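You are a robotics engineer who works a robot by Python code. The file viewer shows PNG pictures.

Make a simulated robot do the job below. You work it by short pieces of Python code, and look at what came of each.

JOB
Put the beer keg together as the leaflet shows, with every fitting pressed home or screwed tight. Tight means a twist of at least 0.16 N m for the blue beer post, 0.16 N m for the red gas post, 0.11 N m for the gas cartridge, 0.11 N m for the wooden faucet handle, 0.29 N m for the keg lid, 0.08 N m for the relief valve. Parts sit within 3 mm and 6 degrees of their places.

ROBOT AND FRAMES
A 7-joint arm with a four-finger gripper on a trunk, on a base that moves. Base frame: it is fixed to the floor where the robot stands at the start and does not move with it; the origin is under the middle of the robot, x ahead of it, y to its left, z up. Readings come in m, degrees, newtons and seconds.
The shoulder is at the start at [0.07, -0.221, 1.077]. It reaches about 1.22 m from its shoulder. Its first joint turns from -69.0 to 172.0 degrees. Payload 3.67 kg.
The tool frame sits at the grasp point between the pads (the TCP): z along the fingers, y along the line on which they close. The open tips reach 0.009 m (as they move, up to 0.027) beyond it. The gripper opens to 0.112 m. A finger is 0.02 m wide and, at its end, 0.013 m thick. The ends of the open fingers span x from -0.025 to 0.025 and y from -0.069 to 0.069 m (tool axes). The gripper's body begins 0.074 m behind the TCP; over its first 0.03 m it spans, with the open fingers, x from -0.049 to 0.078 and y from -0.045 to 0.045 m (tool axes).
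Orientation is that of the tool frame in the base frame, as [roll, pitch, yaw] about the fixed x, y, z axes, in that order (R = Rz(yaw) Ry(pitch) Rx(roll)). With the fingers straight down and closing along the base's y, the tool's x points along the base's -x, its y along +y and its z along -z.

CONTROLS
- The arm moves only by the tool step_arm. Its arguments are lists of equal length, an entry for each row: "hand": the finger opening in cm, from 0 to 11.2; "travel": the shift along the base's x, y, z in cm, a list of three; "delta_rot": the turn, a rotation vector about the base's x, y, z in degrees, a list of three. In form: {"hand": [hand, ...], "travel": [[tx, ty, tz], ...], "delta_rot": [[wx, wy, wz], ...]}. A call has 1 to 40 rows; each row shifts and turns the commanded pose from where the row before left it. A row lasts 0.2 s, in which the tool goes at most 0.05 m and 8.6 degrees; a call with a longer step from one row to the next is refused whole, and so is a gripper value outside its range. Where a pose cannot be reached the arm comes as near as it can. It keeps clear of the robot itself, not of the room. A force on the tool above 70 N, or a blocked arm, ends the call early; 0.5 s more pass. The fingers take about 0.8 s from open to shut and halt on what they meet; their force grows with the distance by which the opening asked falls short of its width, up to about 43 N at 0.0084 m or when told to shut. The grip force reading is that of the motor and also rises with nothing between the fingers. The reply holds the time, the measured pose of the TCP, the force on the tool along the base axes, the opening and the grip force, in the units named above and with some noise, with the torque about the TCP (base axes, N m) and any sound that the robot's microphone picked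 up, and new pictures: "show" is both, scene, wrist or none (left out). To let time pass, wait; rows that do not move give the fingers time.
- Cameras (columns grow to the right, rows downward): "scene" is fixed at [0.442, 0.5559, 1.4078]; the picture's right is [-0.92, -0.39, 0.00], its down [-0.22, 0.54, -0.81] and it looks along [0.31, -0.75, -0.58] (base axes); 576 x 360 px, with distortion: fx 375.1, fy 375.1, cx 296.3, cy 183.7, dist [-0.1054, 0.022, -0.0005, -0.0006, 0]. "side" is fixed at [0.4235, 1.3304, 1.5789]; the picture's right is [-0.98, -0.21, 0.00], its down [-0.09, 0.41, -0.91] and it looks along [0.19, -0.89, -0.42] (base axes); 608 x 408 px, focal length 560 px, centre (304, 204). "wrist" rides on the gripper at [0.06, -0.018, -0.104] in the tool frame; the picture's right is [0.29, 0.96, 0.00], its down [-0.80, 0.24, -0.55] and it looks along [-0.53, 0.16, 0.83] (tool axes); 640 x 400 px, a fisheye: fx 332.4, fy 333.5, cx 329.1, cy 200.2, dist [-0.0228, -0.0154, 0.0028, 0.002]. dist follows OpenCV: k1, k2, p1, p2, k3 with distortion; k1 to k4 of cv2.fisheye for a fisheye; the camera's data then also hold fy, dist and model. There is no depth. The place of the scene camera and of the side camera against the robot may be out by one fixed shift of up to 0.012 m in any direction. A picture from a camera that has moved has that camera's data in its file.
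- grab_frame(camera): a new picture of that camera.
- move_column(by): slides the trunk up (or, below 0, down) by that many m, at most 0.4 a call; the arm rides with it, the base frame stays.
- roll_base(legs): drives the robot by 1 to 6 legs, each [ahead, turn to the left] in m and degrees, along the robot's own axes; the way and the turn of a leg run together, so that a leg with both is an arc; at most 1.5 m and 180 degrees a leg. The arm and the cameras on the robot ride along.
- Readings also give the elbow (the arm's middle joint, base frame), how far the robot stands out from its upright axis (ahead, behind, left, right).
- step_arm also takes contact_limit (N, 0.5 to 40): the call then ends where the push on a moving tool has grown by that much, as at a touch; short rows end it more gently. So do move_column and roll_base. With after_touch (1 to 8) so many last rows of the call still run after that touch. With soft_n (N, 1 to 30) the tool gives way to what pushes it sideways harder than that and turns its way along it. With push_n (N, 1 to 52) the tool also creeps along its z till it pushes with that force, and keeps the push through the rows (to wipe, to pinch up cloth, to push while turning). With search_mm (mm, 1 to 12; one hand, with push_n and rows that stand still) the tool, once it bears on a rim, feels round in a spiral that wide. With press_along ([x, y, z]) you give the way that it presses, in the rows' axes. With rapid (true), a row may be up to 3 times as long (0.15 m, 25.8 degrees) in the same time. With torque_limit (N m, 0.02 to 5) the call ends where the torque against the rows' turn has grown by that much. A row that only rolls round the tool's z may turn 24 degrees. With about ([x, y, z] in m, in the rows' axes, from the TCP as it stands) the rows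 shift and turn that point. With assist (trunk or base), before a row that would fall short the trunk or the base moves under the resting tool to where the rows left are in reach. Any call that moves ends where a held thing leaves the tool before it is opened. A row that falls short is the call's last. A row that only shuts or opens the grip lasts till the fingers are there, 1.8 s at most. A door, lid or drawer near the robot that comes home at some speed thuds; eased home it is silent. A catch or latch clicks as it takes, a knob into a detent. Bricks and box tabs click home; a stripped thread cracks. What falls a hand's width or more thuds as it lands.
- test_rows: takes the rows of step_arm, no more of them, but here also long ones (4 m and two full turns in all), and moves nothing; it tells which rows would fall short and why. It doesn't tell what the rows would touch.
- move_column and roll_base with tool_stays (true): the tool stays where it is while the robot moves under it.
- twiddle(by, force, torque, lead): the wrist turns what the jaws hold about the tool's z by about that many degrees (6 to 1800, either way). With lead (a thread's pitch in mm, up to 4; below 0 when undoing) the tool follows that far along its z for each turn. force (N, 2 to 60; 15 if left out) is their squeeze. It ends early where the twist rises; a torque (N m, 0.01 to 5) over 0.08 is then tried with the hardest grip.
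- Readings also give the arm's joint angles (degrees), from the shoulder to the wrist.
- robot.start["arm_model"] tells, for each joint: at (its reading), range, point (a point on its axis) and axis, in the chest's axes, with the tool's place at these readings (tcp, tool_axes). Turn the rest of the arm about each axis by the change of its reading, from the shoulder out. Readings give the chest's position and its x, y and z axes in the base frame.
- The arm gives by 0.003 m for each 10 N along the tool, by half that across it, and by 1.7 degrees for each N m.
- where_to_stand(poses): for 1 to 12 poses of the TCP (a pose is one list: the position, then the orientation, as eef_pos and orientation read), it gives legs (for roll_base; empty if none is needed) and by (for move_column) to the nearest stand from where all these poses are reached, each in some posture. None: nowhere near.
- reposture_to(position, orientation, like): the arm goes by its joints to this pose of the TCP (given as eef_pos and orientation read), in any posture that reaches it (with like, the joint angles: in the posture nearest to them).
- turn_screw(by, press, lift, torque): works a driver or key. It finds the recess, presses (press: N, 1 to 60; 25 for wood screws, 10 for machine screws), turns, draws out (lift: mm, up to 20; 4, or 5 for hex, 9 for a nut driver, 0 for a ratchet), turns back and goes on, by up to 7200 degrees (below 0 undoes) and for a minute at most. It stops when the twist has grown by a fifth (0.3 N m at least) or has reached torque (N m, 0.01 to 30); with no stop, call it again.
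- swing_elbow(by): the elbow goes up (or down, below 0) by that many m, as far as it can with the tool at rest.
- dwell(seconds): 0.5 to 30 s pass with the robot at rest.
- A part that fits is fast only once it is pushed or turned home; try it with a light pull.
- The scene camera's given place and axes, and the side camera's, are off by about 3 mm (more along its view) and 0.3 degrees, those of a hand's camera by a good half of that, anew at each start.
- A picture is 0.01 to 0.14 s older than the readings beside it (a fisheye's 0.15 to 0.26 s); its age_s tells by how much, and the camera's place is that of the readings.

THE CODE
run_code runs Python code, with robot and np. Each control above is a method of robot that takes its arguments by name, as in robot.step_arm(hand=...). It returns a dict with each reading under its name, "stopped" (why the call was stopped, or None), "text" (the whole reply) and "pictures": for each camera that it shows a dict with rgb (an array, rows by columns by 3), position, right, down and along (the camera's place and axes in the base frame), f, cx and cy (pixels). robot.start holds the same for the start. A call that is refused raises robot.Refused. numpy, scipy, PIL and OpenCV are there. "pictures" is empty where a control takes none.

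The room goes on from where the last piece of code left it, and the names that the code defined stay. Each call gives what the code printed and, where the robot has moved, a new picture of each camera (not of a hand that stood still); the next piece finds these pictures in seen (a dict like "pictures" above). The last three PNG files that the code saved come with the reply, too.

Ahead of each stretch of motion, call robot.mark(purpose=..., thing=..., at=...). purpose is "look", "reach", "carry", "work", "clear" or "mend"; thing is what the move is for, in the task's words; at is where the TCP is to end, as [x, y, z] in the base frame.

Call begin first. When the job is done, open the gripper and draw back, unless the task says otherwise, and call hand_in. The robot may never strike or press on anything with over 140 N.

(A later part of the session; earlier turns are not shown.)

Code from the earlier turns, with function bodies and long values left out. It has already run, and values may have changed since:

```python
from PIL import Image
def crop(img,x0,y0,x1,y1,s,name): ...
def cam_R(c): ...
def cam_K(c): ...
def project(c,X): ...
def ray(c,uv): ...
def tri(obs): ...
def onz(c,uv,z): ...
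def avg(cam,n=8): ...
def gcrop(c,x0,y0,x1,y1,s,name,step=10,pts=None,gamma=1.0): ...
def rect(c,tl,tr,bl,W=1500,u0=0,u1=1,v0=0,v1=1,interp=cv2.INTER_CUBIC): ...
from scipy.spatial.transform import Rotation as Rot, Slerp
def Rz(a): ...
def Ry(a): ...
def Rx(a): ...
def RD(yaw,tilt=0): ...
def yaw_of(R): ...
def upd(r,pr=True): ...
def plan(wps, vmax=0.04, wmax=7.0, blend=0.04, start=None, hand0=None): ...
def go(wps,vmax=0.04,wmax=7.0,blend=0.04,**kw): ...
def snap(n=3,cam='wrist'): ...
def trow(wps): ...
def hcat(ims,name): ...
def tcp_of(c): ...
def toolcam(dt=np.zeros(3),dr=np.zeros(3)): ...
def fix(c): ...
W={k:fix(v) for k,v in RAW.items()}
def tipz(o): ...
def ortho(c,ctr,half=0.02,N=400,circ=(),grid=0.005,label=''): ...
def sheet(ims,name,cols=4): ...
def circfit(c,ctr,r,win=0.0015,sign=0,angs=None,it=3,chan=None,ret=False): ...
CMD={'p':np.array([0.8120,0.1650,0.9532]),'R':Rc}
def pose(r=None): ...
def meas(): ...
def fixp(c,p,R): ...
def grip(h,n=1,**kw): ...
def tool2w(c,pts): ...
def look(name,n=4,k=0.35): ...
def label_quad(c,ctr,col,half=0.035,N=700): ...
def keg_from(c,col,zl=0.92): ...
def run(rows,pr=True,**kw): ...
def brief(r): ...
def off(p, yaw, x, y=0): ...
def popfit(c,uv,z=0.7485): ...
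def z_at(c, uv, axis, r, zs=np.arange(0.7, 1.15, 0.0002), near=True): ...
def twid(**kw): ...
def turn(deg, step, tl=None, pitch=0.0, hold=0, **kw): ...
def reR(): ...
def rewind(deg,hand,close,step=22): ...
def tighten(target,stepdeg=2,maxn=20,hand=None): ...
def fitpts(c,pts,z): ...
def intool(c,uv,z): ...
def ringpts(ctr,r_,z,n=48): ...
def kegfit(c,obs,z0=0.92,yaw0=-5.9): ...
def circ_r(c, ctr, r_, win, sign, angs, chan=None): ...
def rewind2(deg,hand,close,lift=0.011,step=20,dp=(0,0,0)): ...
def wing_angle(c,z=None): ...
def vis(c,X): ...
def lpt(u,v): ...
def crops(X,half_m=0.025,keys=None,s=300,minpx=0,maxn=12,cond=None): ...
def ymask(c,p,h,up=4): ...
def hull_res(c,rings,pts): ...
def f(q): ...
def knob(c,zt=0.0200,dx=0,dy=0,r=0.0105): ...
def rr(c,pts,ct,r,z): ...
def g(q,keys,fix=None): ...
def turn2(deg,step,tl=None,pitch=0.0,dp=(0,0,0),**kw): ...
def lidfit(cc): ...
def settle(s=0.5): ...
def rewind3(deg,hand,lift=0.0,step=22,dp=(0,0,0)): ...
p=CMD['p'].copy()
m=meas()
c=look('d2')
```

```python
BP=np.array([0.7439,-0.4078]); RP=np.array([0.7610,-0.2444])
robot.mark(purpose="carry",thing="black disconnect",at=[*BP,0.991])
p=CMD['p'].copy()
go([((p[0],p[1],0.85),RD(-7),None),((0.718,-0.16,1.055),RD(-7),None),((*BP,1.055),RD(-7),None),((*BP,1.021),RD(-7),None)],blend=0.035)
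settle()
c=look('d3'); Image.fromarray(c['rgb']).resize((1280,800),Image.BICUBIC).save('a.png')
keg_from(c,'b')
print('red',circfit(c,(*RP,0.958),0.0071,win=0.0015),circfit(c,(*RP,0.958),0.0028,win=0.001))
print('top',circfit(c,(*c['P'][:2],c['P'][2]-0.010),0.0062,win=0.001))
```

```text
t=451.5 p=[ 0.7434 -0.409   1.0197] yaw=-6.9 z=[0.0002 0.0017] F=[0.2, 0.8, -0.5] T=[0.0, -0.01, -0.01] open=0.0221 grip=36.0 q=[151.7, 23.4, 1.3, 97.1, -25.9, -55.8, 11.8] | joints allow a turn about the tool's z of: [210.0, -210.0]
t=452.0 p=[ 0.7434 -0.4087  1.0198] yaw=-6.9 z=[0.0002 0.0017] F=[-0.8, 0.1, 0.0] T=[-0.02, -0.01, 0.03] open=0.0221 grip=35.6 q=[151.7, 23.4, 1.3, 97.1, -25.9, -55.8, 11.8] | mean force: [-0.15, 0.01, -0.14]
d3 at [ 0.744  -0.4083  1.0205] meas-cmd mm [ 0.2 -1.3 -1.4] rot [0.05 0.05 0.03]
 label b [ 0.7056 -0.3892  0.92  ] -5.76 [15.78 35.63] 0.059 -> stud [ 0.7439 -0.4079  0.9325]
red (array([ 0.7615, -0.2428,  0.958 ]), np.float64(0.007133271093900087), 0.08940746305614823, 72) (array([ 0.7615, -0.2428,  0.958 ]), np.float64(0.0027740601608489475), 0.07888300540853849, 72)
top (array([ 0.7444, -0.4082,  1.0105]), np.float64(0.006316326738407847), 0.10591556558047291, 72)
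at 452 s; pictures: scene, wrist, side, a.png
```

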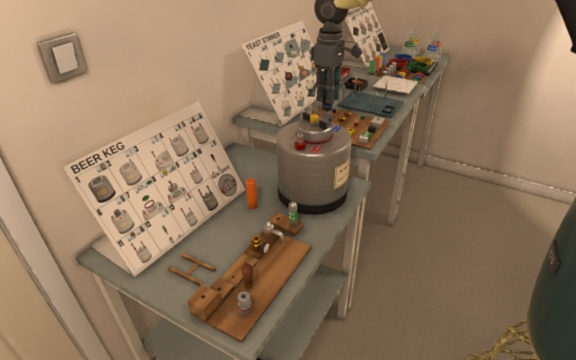

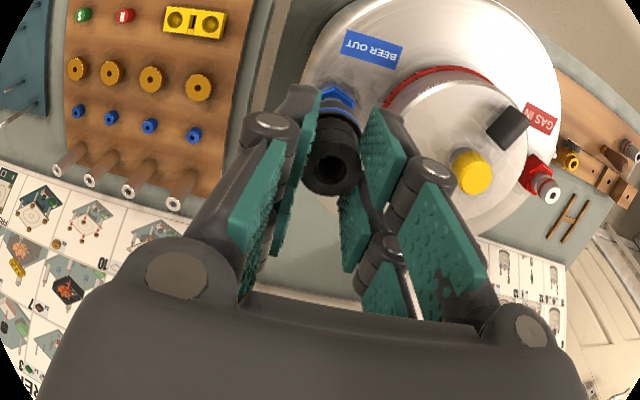

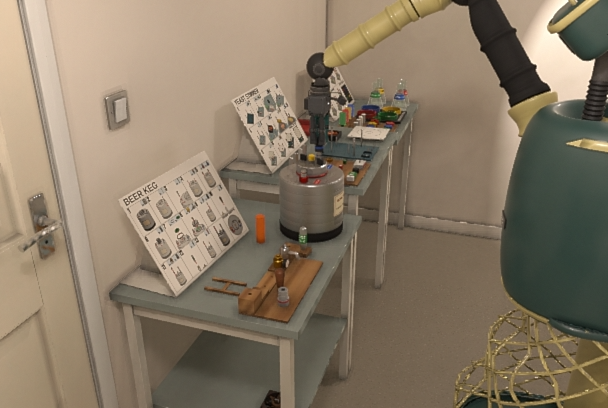

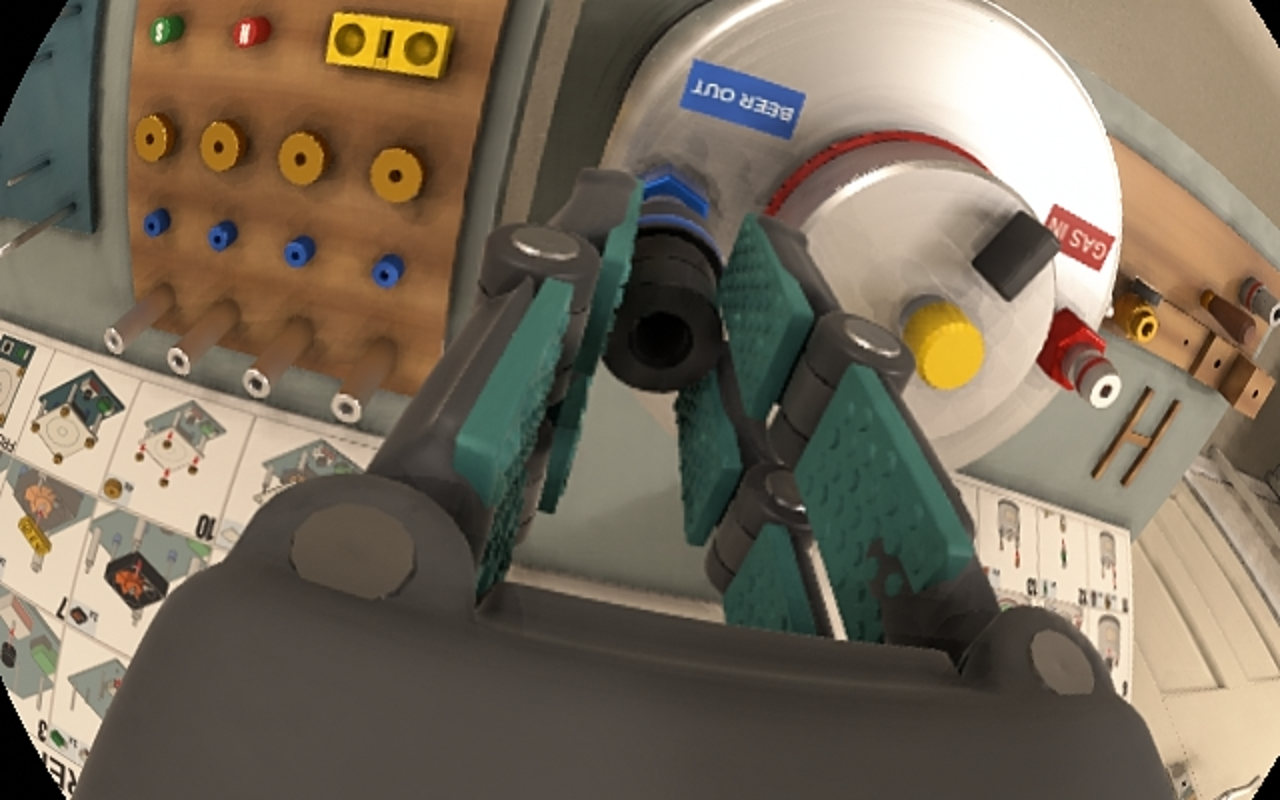

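```python
CMD['p'][2]-=0.0005
r=go([((0.7439,-0.4079,0.985),RD(-7),None)],vmax=0.004,contact_limit=8)
print(r['text'])
c=look('d4'); gcrop(c,240,60,430,260,5,'a.png',gamma=0.7)
```

```text
t=454.2 p=[ 0.7445 -0.4085  0.9995] yaw=-6.9 z=[ 0.0017 -0.0002] F=[0.0, 0.1, 1.0] T=[0.05, 0.01, 0.0] open=0.0221 grip=36.3 q=[150.5, 23.3, 1.0, 97.8, -26.0, -53.7, 11.9] | joints allow a turn about the tool's z of: [210.0, -210.0] | stopped in row 9: the force on the tool changed by as much as was asked; the commanded pose now lies on the row's line, as far along as the tool got
  rebased [ 0.7439 -0.408   0.9992] meas [ 0.7447 -0.408   0.9992]
time: 454.2
eef_pos: [0.7445, -0.4085, 0.9995]
orientation: [-180.0, 0.1, 173.1]
wrist_force: [0.0, 0.1, 1.0]
torque: [0.05, 0.01, 0.0]
opening: 0.0221
grip_force: 36.3
joint angles: [150.5, 23.3, 1.0, 97.8, -26.0, -53.7, 11.9]
elbow: [0.339, -0.4273, 1.478]
joints allow a turn about the tool's z of: [210.0, -210.0]
trunk travel left (down, up): [-0.53, 0.31]
robot x, y, heading: [0.0045, -0.0016, -0.0]
stands out: [0.801, 0.28, 0.3, 0.504]
chest position: [0.0005, -0.0004, 1.082]
chest axes: [[1.0, 0.0001, -0.0002], [-0.0001, 1.0, 0.0003], [0.0002, -0.0003, 1.0]]
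stopped in row 9: the force on the tool changed by as much as was asked; the commanded pose now lies on the row's line, as far along as the tool got
d4 at [ 0.7442 -0.408   0.9992] meas-cmd mm [ 0.7  0.  -0. ] rot [ 0.01 -0.03  0.1 ]
at 454 s; pictures: scene, wrist, side, a.png
```

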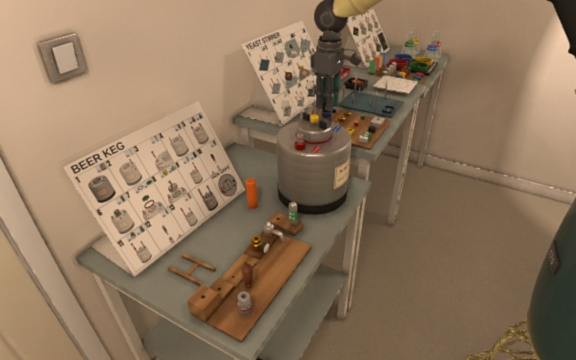

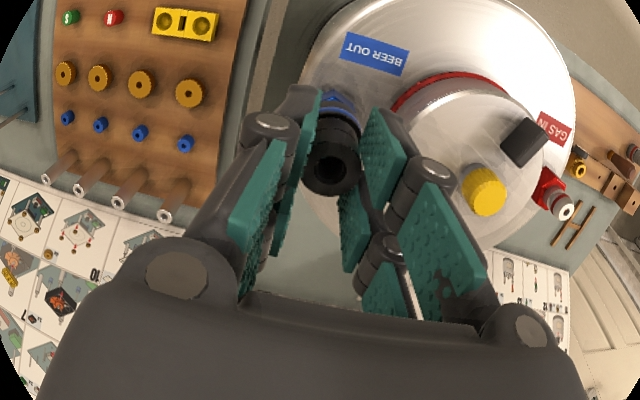

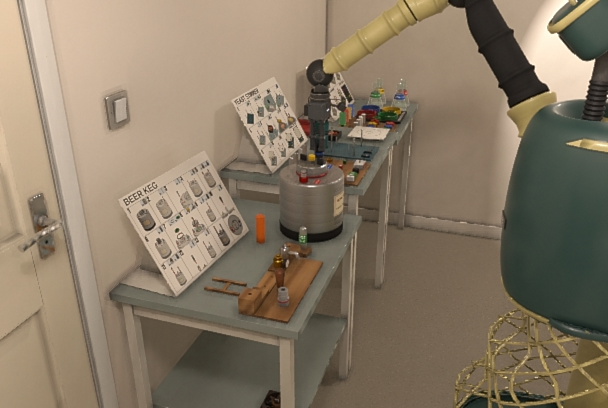

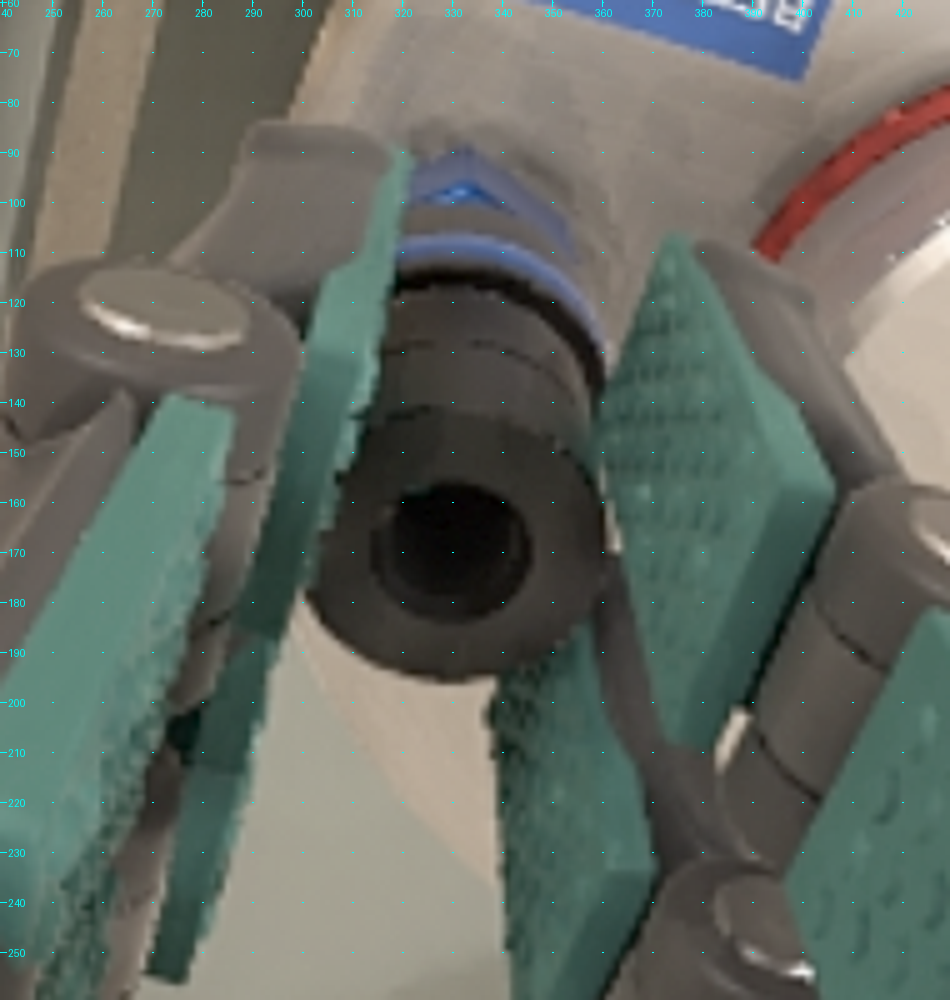

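```python
robot.mark(purpose="work",thing="black disconnect",at=[*BP,0.992])
r=grip(1.3,n=7,push_n=25)
print(r['text'])
c=look('d5',k=0); gcrop(c,240,60,430,260,5,'a.png',gamma=0.7)
print('top',circfit(c,(*c['P'][:2],c['P'][2]-0.010),0.0062,win=0.001))
```

```text
t=455.9 p=[ 0.7439 -0.4078  0.9953] yaw=-6.9 z=[ 0.0063 -0.006 ] F=[-0.9, -1.2, 23.2] T=[-0.06, -0.02, 0.02] open=0.0221 grip=35.9 q=[150.0, 23.1, 0.8, 98.1, -26.2, -52.6, 12.1] | mean force: [-0.31, -1.24, 16.41] | joints allow a turn about the tool's z of: [210.0, -210.0] | heard: snap
  rebased [ 0.7442 -0.408   0.9945] meas [ 0.7437 -0.4084  0.9945]
time: 455.9
eef_pos: [0.7439, -0.4078, 0.9953]
orientation: [-179.7, 0.4, 173.1]
wrist_force: [-0.9, -1.2, 23.2]
mean force: [-0.31, -1.24, 16.41]
torque: [-0.06, -0.02, 0.02]
opening: 0.0221
grip_force: 35.9
joint angles: [150.0, 23.1, 0.8, 98.1, -26.2, -52.6, 12.1]
elbow: [0.3417, -0.4255, 1.4757]
joints allow a turn about the tool's z of: [210.0, -210.0]
trunk travel left (down, up): [-0.53, 0.31]
robot x, y, heading: [0.0045, -0.0016, -0.0]
stands out: [0.799, 0.28, 0.3, 0.502]
chest position: [-0.0012, 0.0008, 1.0824]
chest axes: [[1.0, 0.0, 0.0014], [0.0, 1.0, -0.0003], [-0.0014, 0.0003, 1.0]]
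heard: snap
d5 at [ 0.7442 -0.408   0.9945] meas-cmd mm [-0.5 -0.4  0. ] rot [-0.31 -0.35  0.05]
top (array([ 0.7448, -0.408 ,  0.9845]), np.float64(0.006314372312729806), 0.09903904513778586, 72)
at 456 s; pictures: scene, wrist, side, a.png
```

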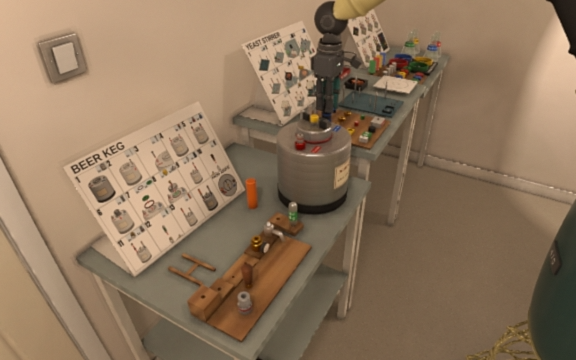

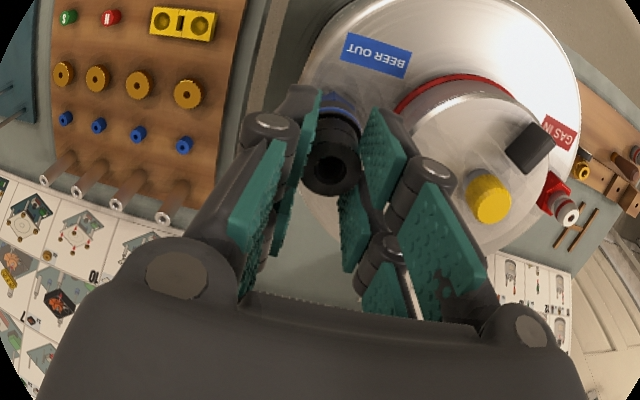

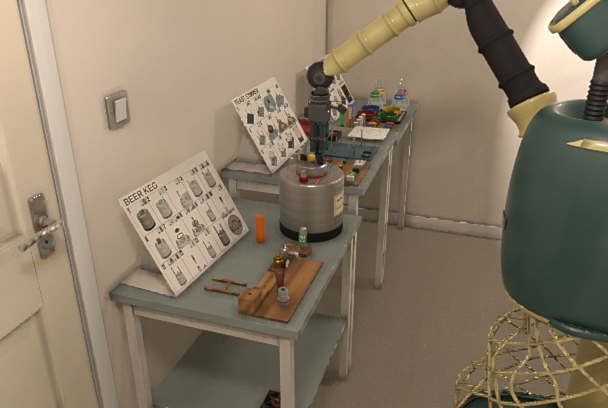

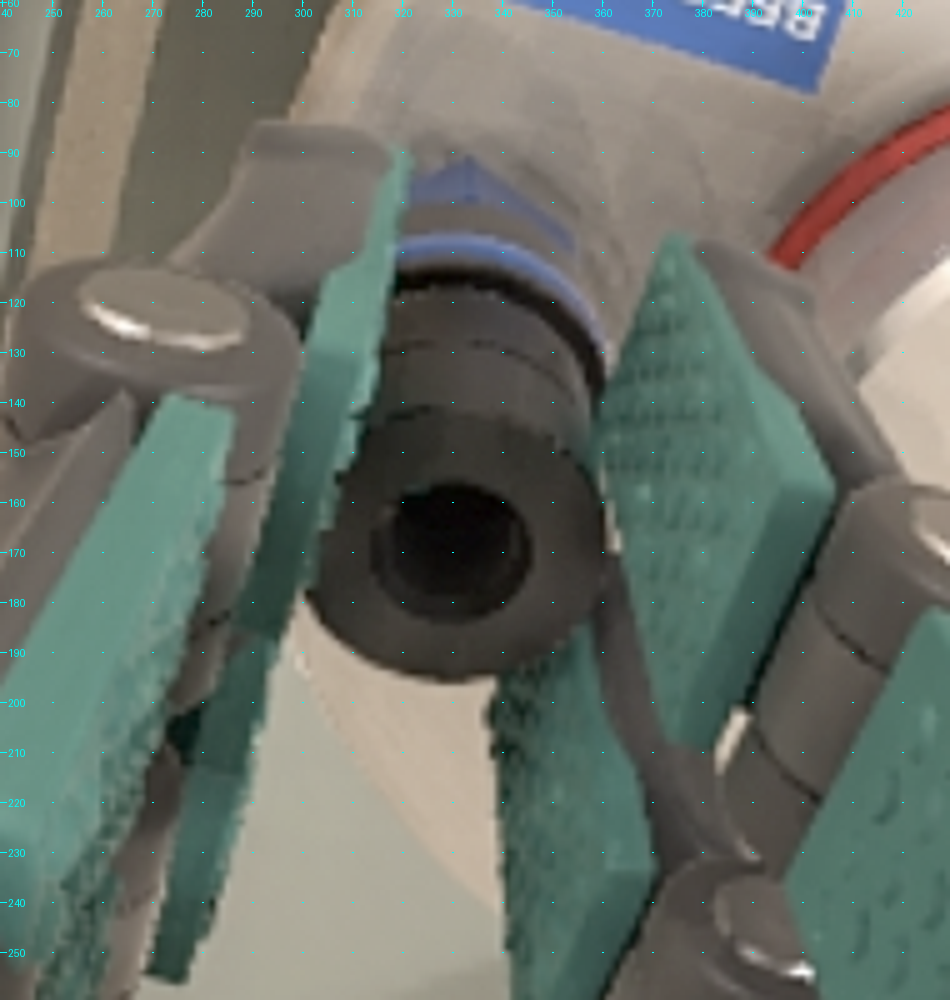

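```python
i1=gcrop(W['v3'],440,25,530,185,6,None,gamma=0.8); i2=gcrop(W['p1'],75,15,165,175,6,None,gamma=0.8); hcat([i1,i2],'a.png')
c1=W['d3']
gcrop(W['d1'],120,130,190,255,8,'b.png',gamma=0.8)
S=avg('scene',12); p=project(S,np.array([0.785,-0.06,0.755]))[0].astype(int); gcrop(S,p[0]-35,p[1]-30,p[0]+35,p[1]+30,14,'c.png',gamma=0.8)
```

```text
at 456 s; pictures: a.png, b.png, c.png
```

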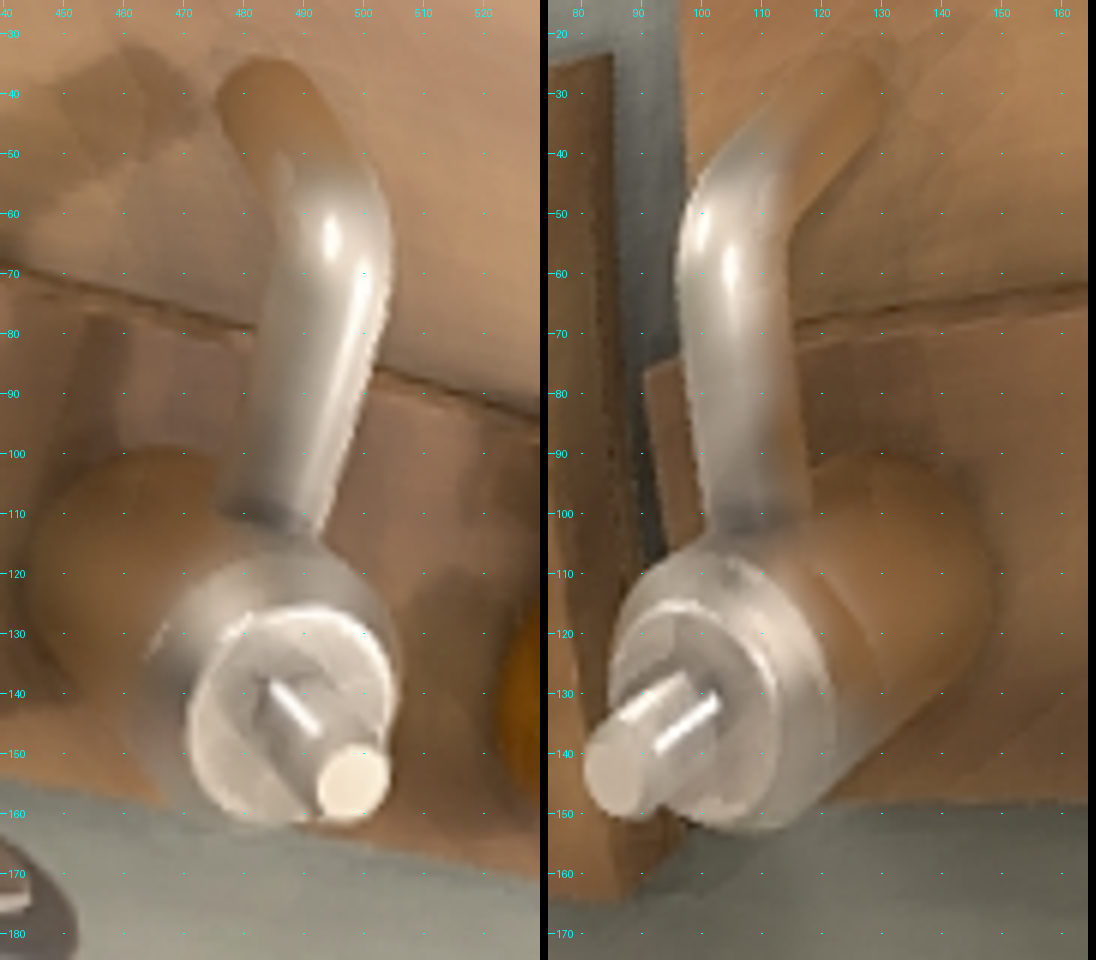

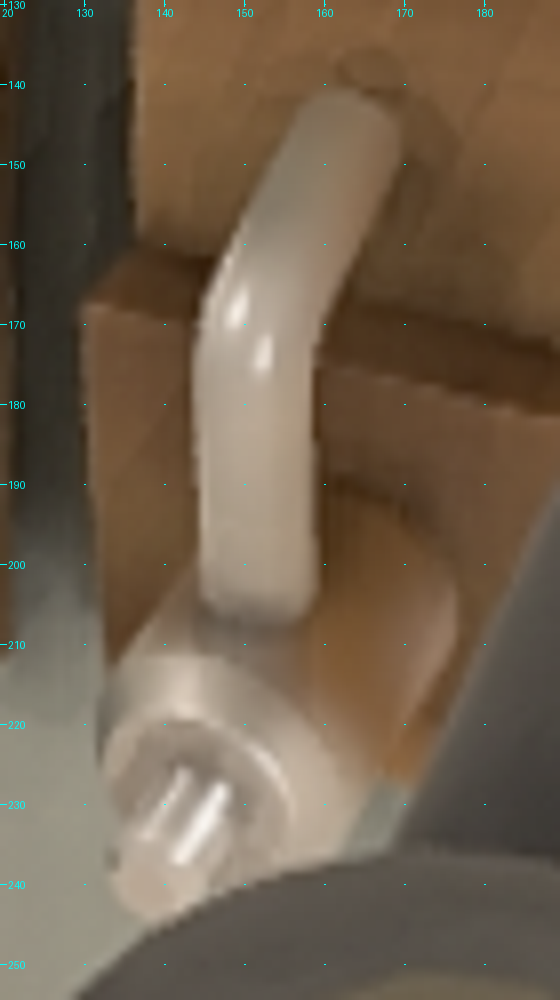

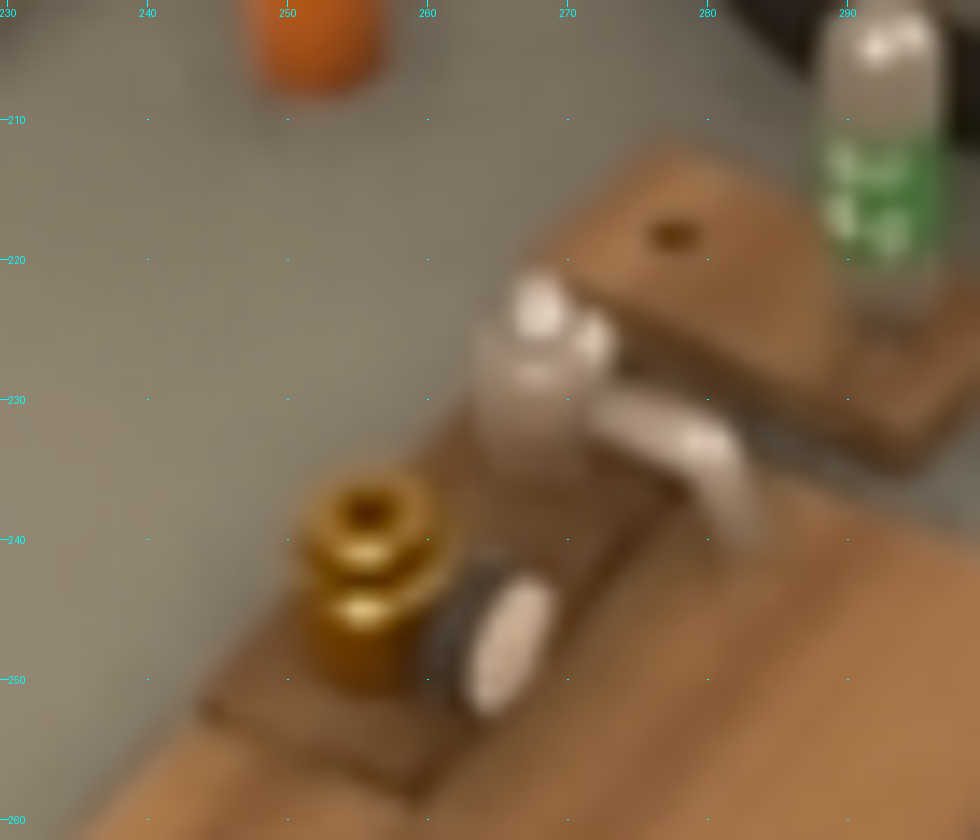

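```python
A,B=W['v3'],W['p1']
st,e=tri([(A,(498.2,154.7)),(B,(85.6,143.2))]); print('stud top',st,e)
sh_,e=tri([(A,(487.8,143.5)),(B,(99,133.3))]); print('shoulder',sh_,e)
bs,e=tri([(A,(465,121)),(B,(130,112))]); print('base',bs,e)
s0,e=tri([(A,(485,108)),(B,(109,100))]); print('spout root',s0,e)
s1,e=tri([(A,(495,63)),(B,(105.5,57))]); print('spout bend',s1,e)
s2,e=tri([(A,(484,43)),(B,(122.5,32))]); print('spout tip',s2,e)
for s_ in (s1,s2): d=s_-sh_; print(np.degrees(np.arctan2(-d[1],-d[0])),np.hypot(d[0],d[1]))
print(circfit(A,sh_,0.0085,win=0.001),circfit(B,sh_,0.0085,win=0.001),circfit(A,st,0.003,win=0.001))
print(circfit(A,bs,0.012,win=0.002,angs=np.arange(180,290,4)),circfit(B,bs,0.012,win=0.002,angs=np.arange(70,170,4)))
```

```text
stud top [ 0.7839 -0.0888  0.7819] [array([-0. ,  0.2]), array([-0. , -0.2])]
shoulder [ 0.784  -0.0889  0.7706] [array([-0.1,  0.7]), array([-0. , -0.7])]
base [ 0.7847 -0.0889  0.7408] [array([-0.1,  1. ]), array([-0., -1.])]
spout root [ 0.7717 -0.0874  0.758 ] [array([-0.3,  2. ]), array([-0.1, -2. ])]
spout bend [ 0.7501 -0.0851  0.7562] [array([-0.6,  3.6]), array([-0.3, -3.6])]
spout tip [ 0.7415 -0.0842  0.7396] [array([-0.2,  1.3]), array([-0.1, -1.3])]
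-6.281105942955013 0.034160076136813274
-6.281902257945521 0.04275579029856923
(array([ 0.784 , -0.0885,  0.7706]), np.float64(0.009099534077879034), 0.09148046054247884, 65) (array([ 0.7847, -0.0897,  0.7706]), np.float64(0.009010754710751852), 0.11215065188100067, 63) (array([ 0.7839, -0.0886,  0.7819]), np.float64(0.003009098575347363), 0.051005747378875387, 72)
(array([ 0.7842, -0.0882,  0.7408]), np.float64(0.012673734954231092), 0.14746821098621676, 28) (array([ 0.7862, -0.089 ,  0.7408]), np.float64(0.012677153260231722), 0.3864928211122446, 25)
at 456 s; pictures: none, as the robot has not moved
```

```python
r=run({'hand':[1.3]*3,'travel':[[0,0,0.6],[0,0,0.45],[0,0,0]],'delta_rot':[[0,0,0]]*3})
Fz=r['wrist_force'][2]; m=meas(); print(m[0])
DT=m[0][2]-0.0097
CMD['p'][2]=m[0][2]-Fz*0.00039
print(CMD['p'],DT)
rg,e=tri([(W['v3'],(571.5,168.5)),(W['d1'],(250,250))]) if False else (None,None)
for k in ['p1','q1','s1','v3','v1']:
    cc=W[k]; print(k,project(cc,np.array([0.791,-0.039,0.772])))
sheet(crops([0.785,-0.038,0.758],0.035,maxn=10),'a.png',cols=5)
```

```text
t=456.6 p=[ 0.7443 -0.4079  0.9953] yaw=-6.9 z=[ 0.0009 -0.0071] F=[-1.8, -1.3, 3.0] T=[-0.07, 0.06, 0.0] open=0.0221 grip=35.9 q=[150.0, 23.0, 0.8, 98.0, -25.9, -53.0, 11.9] | joints allow a turn about the tool's z of: [210.0, -210.0]
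[ 0.744  -0.4084  0.9942]
[ 0.7442 -0.408   0.993 ] 0.9844863324475538
p1 [[192.9155 133.6849]]
q1 [[97.758 79.647]]
s1 [[50.8122 90.3776]]
v3 [[562.5881 165.2874]]
v1 [[571.1033 175.9386]]
at 457 s; pictures: scene, wrist, side, a.png
```

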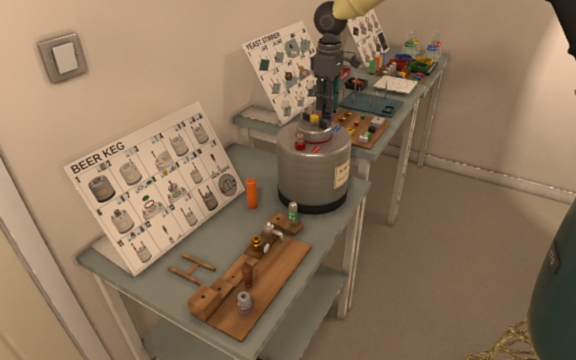

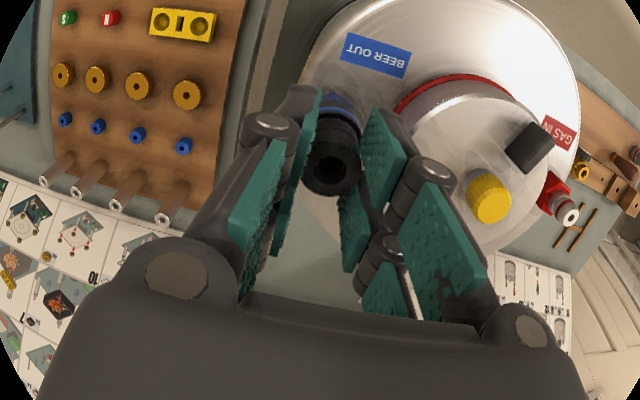

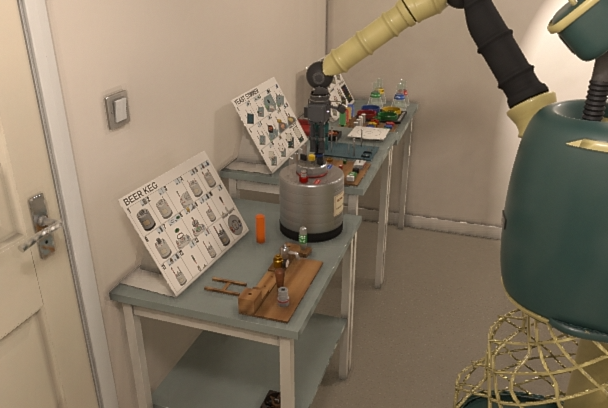

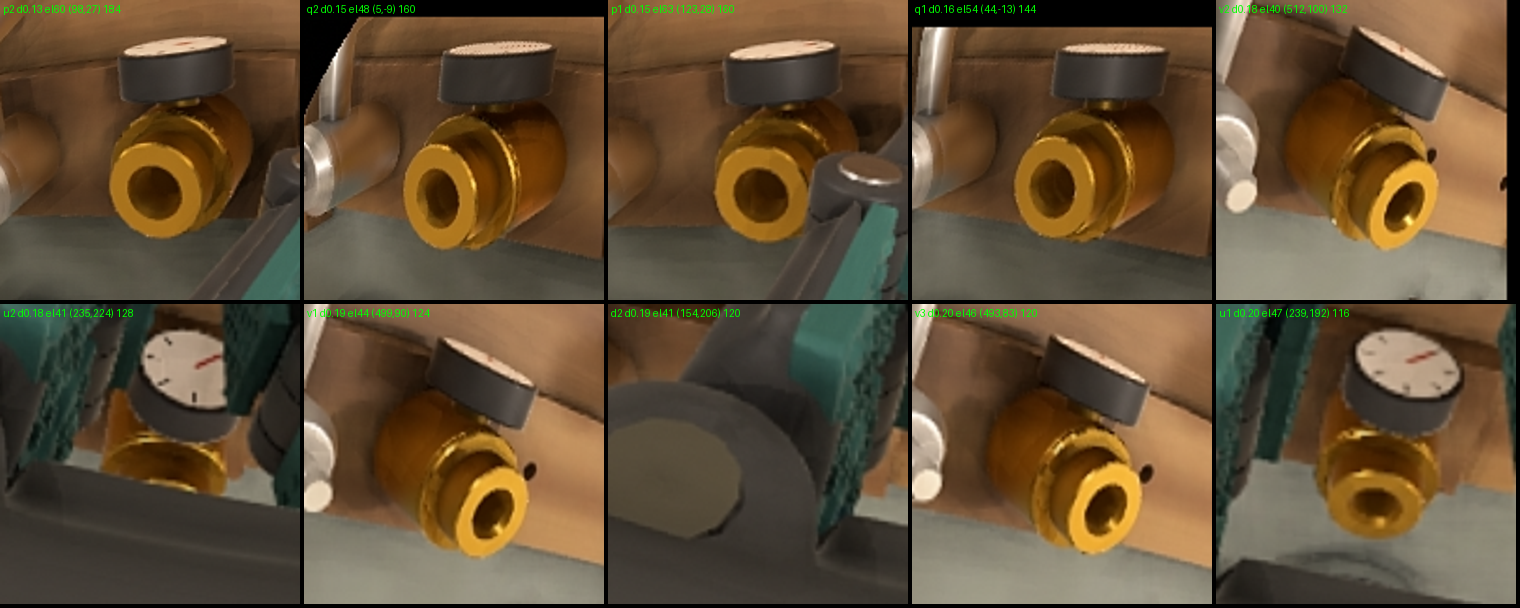

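```python
rg,e=tri([(W['v3'],(570.6,165)),(W['p1'],(204.6,129.9)),(W['q1'],(112.6,77.2))]); print('regulator top',rg,e)
r=run({'hand':[1.3]*2,'travel':[[0,0,0.4],[0,0,0]],'delta_rot':[[0,0,0]]*2})
if r['wrist_force'][2]<-2:
    robot.mark(purpose="clear",thing="black disconnect",at=[*BP,1.05])
    grip(3.0,pr=False); m=meas(); print(m[0],CMD['p']); CMD['p']=(CMD['p']+m[0])/2
    FA=np.array([0.7842,-0.0888])
    robot.mark(purpose="reach",thing="faucet",at=[*FA,0.777])
    p=CMD['p'].copy()
    go([((p[0],p[1],1.045),RD(-7),3.1),((0.778,-0.15,1.035),RD(-6.3),3.1),((*FA,0.92),RD(-6.3),3.1),((*FA,0.807),RD(-6.3),3.1)],blend=0.03)
    settle()
    c=look('f1'); Image.fromarray(c['rgb']).resize((1280,800),Image.BICUBIC).save('a.png')
    print(circfit(c,(*FA,0.7706),0.009,win=0.0015),circfit(c,(*FA,0.7819),0.003,win=0.0012))
```

```text
regulator top [ 0.7904 -0.0325  0.7712] [array([-0.4, -0.7]), array([ 3.3, -0.2]), array([-2.8,  0.5])]
t=457.3 p=[ 0.7444 -0.408   0.9954] yaw=-6.9 z=[0. 0.] F=[-3.1, 0.1, -9.6] T=[-0.03, 0.05, 0.03] open=0.0221 grip=36.4 q=[150.1, 23.1, 0.8, 98.0, -25.8, -53.2, 11.8] | joints allow a turn about the tool's z of: [210.0, -210.0]
[ 0.7449 -0.4083  0.9942] [ 0.7442 -0.408   0.997 ]
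t=462.7 p=[ 0.7824 -0.0898  0.8086] yaw=-6.4 z=[-0.0015  0.0019] F=[-0.3, -1.1, -0.5] T=[0.03, -0.02, 0.01] open=0.03 grip=0.0 q=[130.6, -1.0, 13.7, 95.4, -16.0, -37.2, 29.1] | joints allow a turn about the tool's z of: [100.0, -230.0]
t=463.2 p=[ 0.7837 -0.0876  0.8093] yaw=-6.4 z=[-0.0015  0.0019] F=[0.4, 0.0, -0.4] T=[-0.01, 0.02, -0.03] open=0.03 grip=0.0 q=[130.6, -1.1, 13.8, 95.4, -16.0, -37.2, 29.2] | mean force: [-0.03, 0.16, 0.29]
f1 at [ 0.7839 -0.0884  0.8078] meas-cmd mm [-1.   1.1  2.2] rot [ 0.11  0.15 -0.16]
(array([ 0.7837, -0.09  ,  0.7706]), np.float64(0.00845354781235324), 0.2168131367069762, 72) (array([ 0.7837, -0.0896,  0.7819]), np.float64(0.00295393239370578), 0.09913132744750003, 72)
at 463 s; pictures: scene, wrist, side, a.png
```

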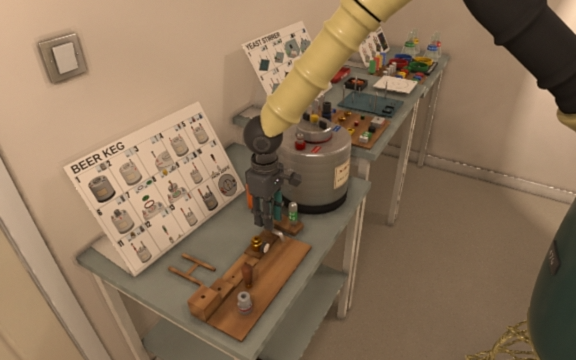

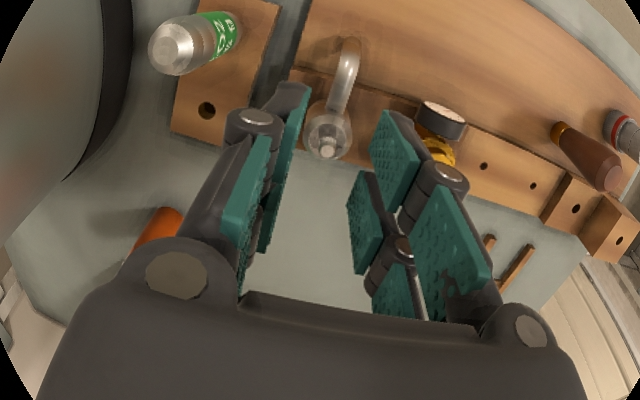

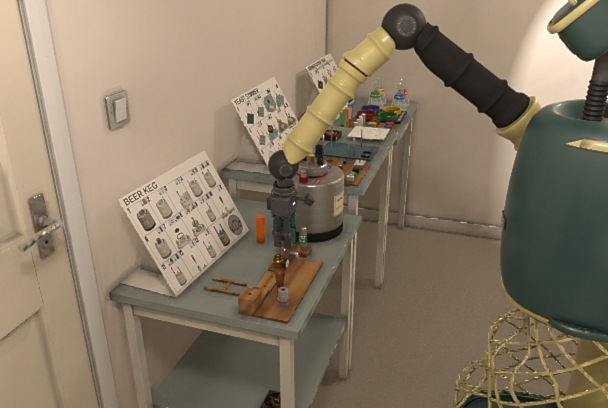

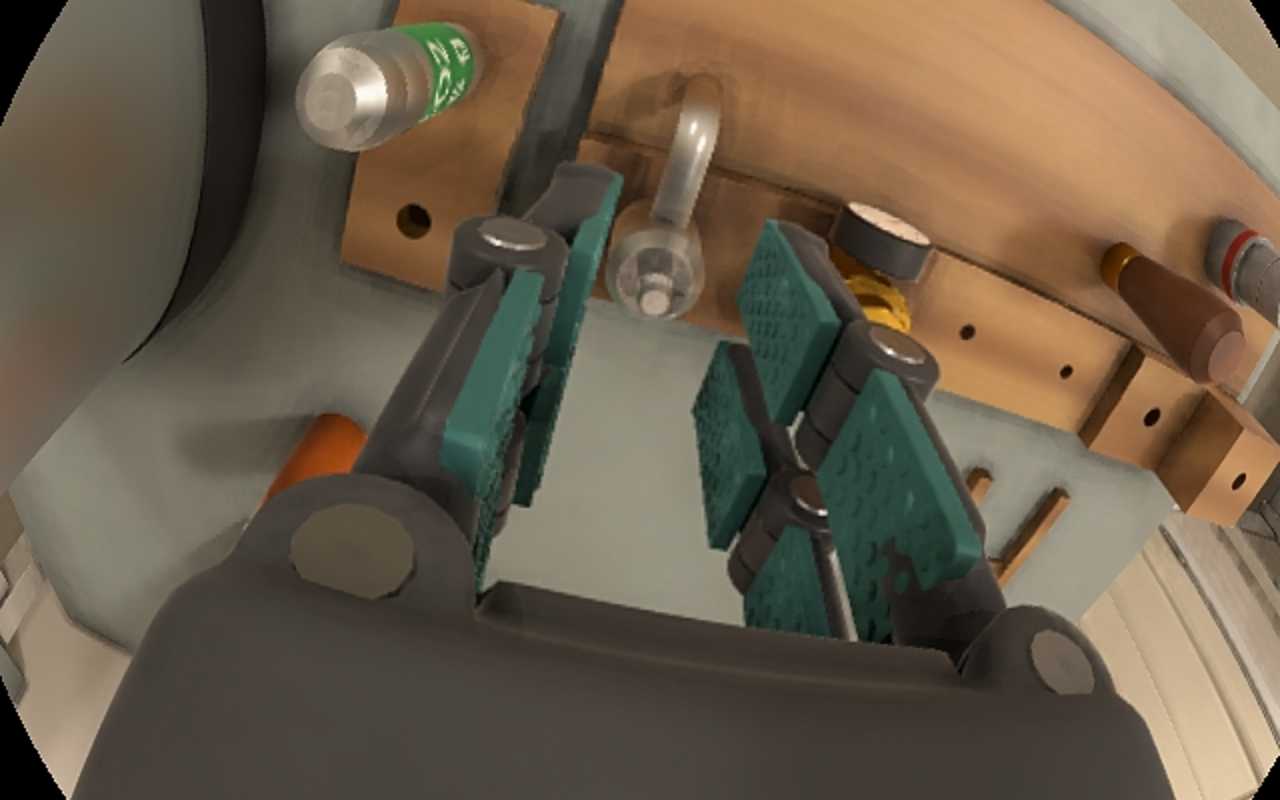

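```python
CMD['p'][2]+=0.0005
go([((0.7839,-0.0896,0.778),RD(-6.3),3.0)],vmax=0.012)
r=grip(1.25,n=2)
c=look('f2'); gcrop(c,240,20,430,260,4,'a.png',gamma=0.8)
```

```text
t=464.4 p=[ 0.7846 -0.0904  0.7796] yaw=-6.4 z=[-0.0015  0.0019] F=[-0.7, 0.0, 0.3] T=[0.0, 0.0, 0.01] open=0.03 grip=0.0 q=[128.1, -1.5, 13.1, 94.8, -16.1, -35.1, 29.1] | joints allow a turn about the tool's z of: [100.0, -230.0]
t=465.2 p=[ 0.7842 -0.0902  0.7788] yaw=-5.9 z=[-0.0052  0.0005] F=[-0.3, 0.0, 0.2] T=[0.0, -0.04, 0.01] open=0.021 grip=35.8 q=[128.1, -1.6, 13.1, 94.8, -16.3, -35.1, 28.8] | mean force: [-0.06, -0.14, 0.38] | joints allow a turn about the tool's z of: [100.0, -230.0]
f2 at [ 0.7839 -0.0897  0.7782] meas-cmd mm [-0.  -0.3  0.6] rot [0.06 0.32 0.35]
at 465 s; pictures: scene, wrist, side, a.png
```

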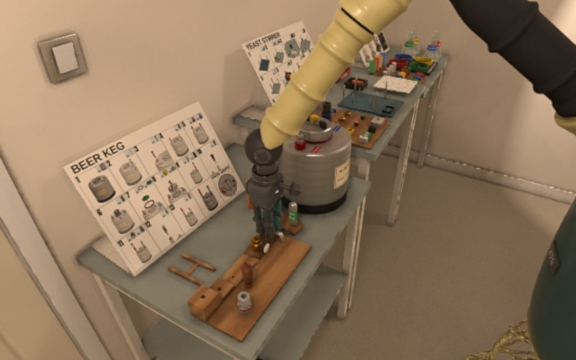

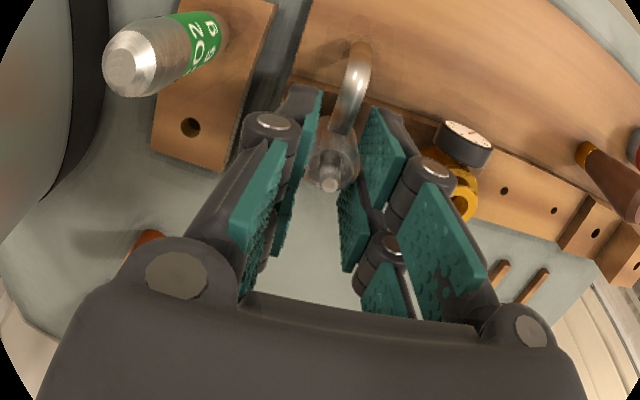

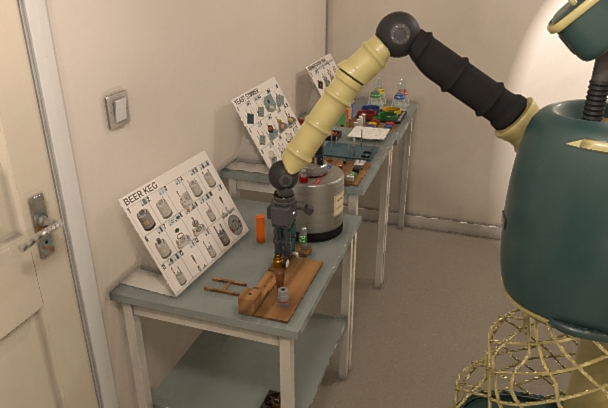

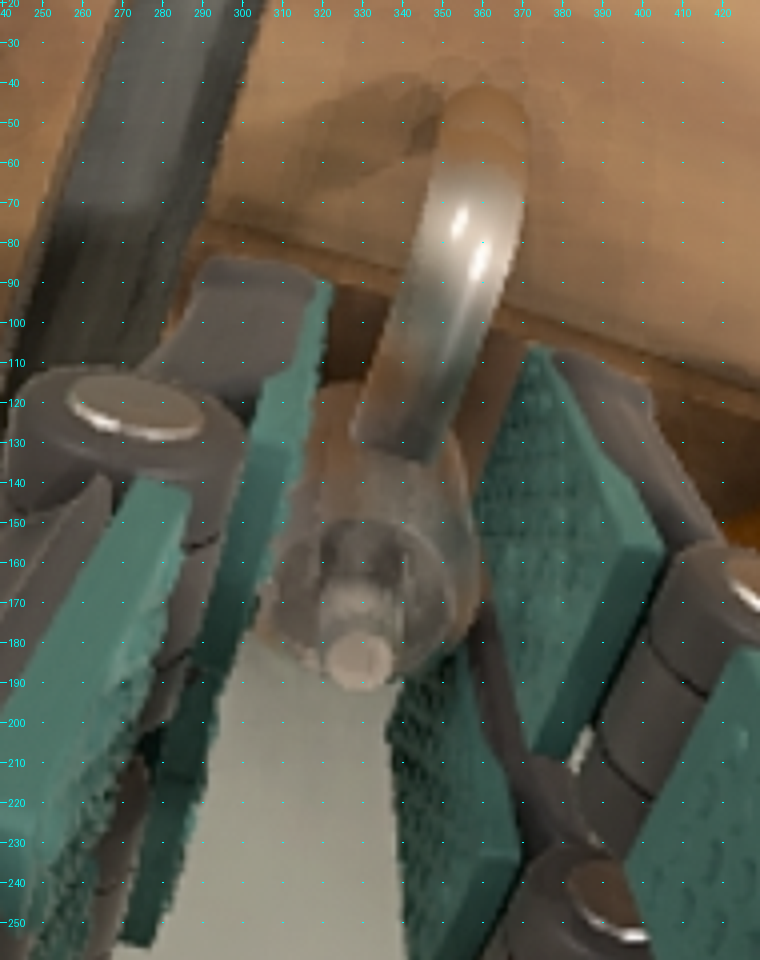

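```python
robot.mark(purpose="carry",thing="faucet",at=[*BP,1.022])
p=CMD['p'].copy()
go([((p[0],p[1],0.87),RD(-6.3),None),((0.778,-0.15,1.075),RD(-6.1),None),((0.7444,-0.408,1.075),RD(-5.9),None),((0.7444,-0.408,1.044),RD(-5.9),None)],blend=0.035)
settle()
c=look('f3'); Image.fromarray(c['rgb']).resize((1280,800),Image.BICUBIC).save('a.png')
keg_from(c,'b')
print('red',circfit(c,(*RP,0.958),0.0071,win=0.0015),circfit(c,(*RP,0.958),0.0028,win=0.001))
print('stud',circfit(c,(*c['P'][:2],c['P'][2]+0.0035),0.003,win=0.001))
pts=np.vstack([project(c,np.array(ringpts(BP,0.0123,0.985,36))),project(c,np.array(ringpts(BP,0.015,0.9405,36)))])
gcrop(c,280,30,400,200,6,'b.png',gamma=0.7,pts=pts)
```

```text
t=469.1 p=[ 0.7446 -0.4079  1.0431] yaw=-5.9 z=[-0.0002 -0.0017] F=[0.7, -0.9, -1.6] T=[0.01, -0.02, 0.0] open=0.021 grip=35.7 q=[153.1, 22.8, 1.2, 96.3, -25.0, -57.7, 10.2] | joints allow a turn about the tool's z of: [200.0, -210.0]
t=469.6 p=[ 0.7447 -0.4078  1.0434] yaw=-5.9 z=[-0.0002 -0.0017] F=[-0.1, 0.7, -1.5] T=[-0.04, -0.02, -0.02] open=0.021 grip=36.0 q=[153.1, 22.8, 1.2, 96.3, -25.0, -57.7, 10.2] | mean force: [-0.09, 0.67, -1.09]
f3 at [ 0.7445 -0.4078  1.0439] meas-cmd mm [ 0.3  0.7 -0.2] rot [-0.07  0.05 -0.02]
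 label b [ 0.7064 -0.3898  0.92  ] -5.74 [16.13 36.05] 0.073 -> stud [ 0.7446 -0.4085  0.9325]
red (array([ 0.7623, -0.243 ,  0.958 ]), np.float64(0.007150257723641271), 0.13243329977340568, 72) (array([ 0.7624, -0.2428,  0.958 ]), np.float64(0.0028316998091085076), 0.06207958964432863, 72)
stud (array([ 0.7436, -0.4081,  1.0474]), np.float64(0.0029595013751409827), 0.09721897934209098, 71)
at 470 s; pictures: scene, wrist, side, a.png, b.png
```

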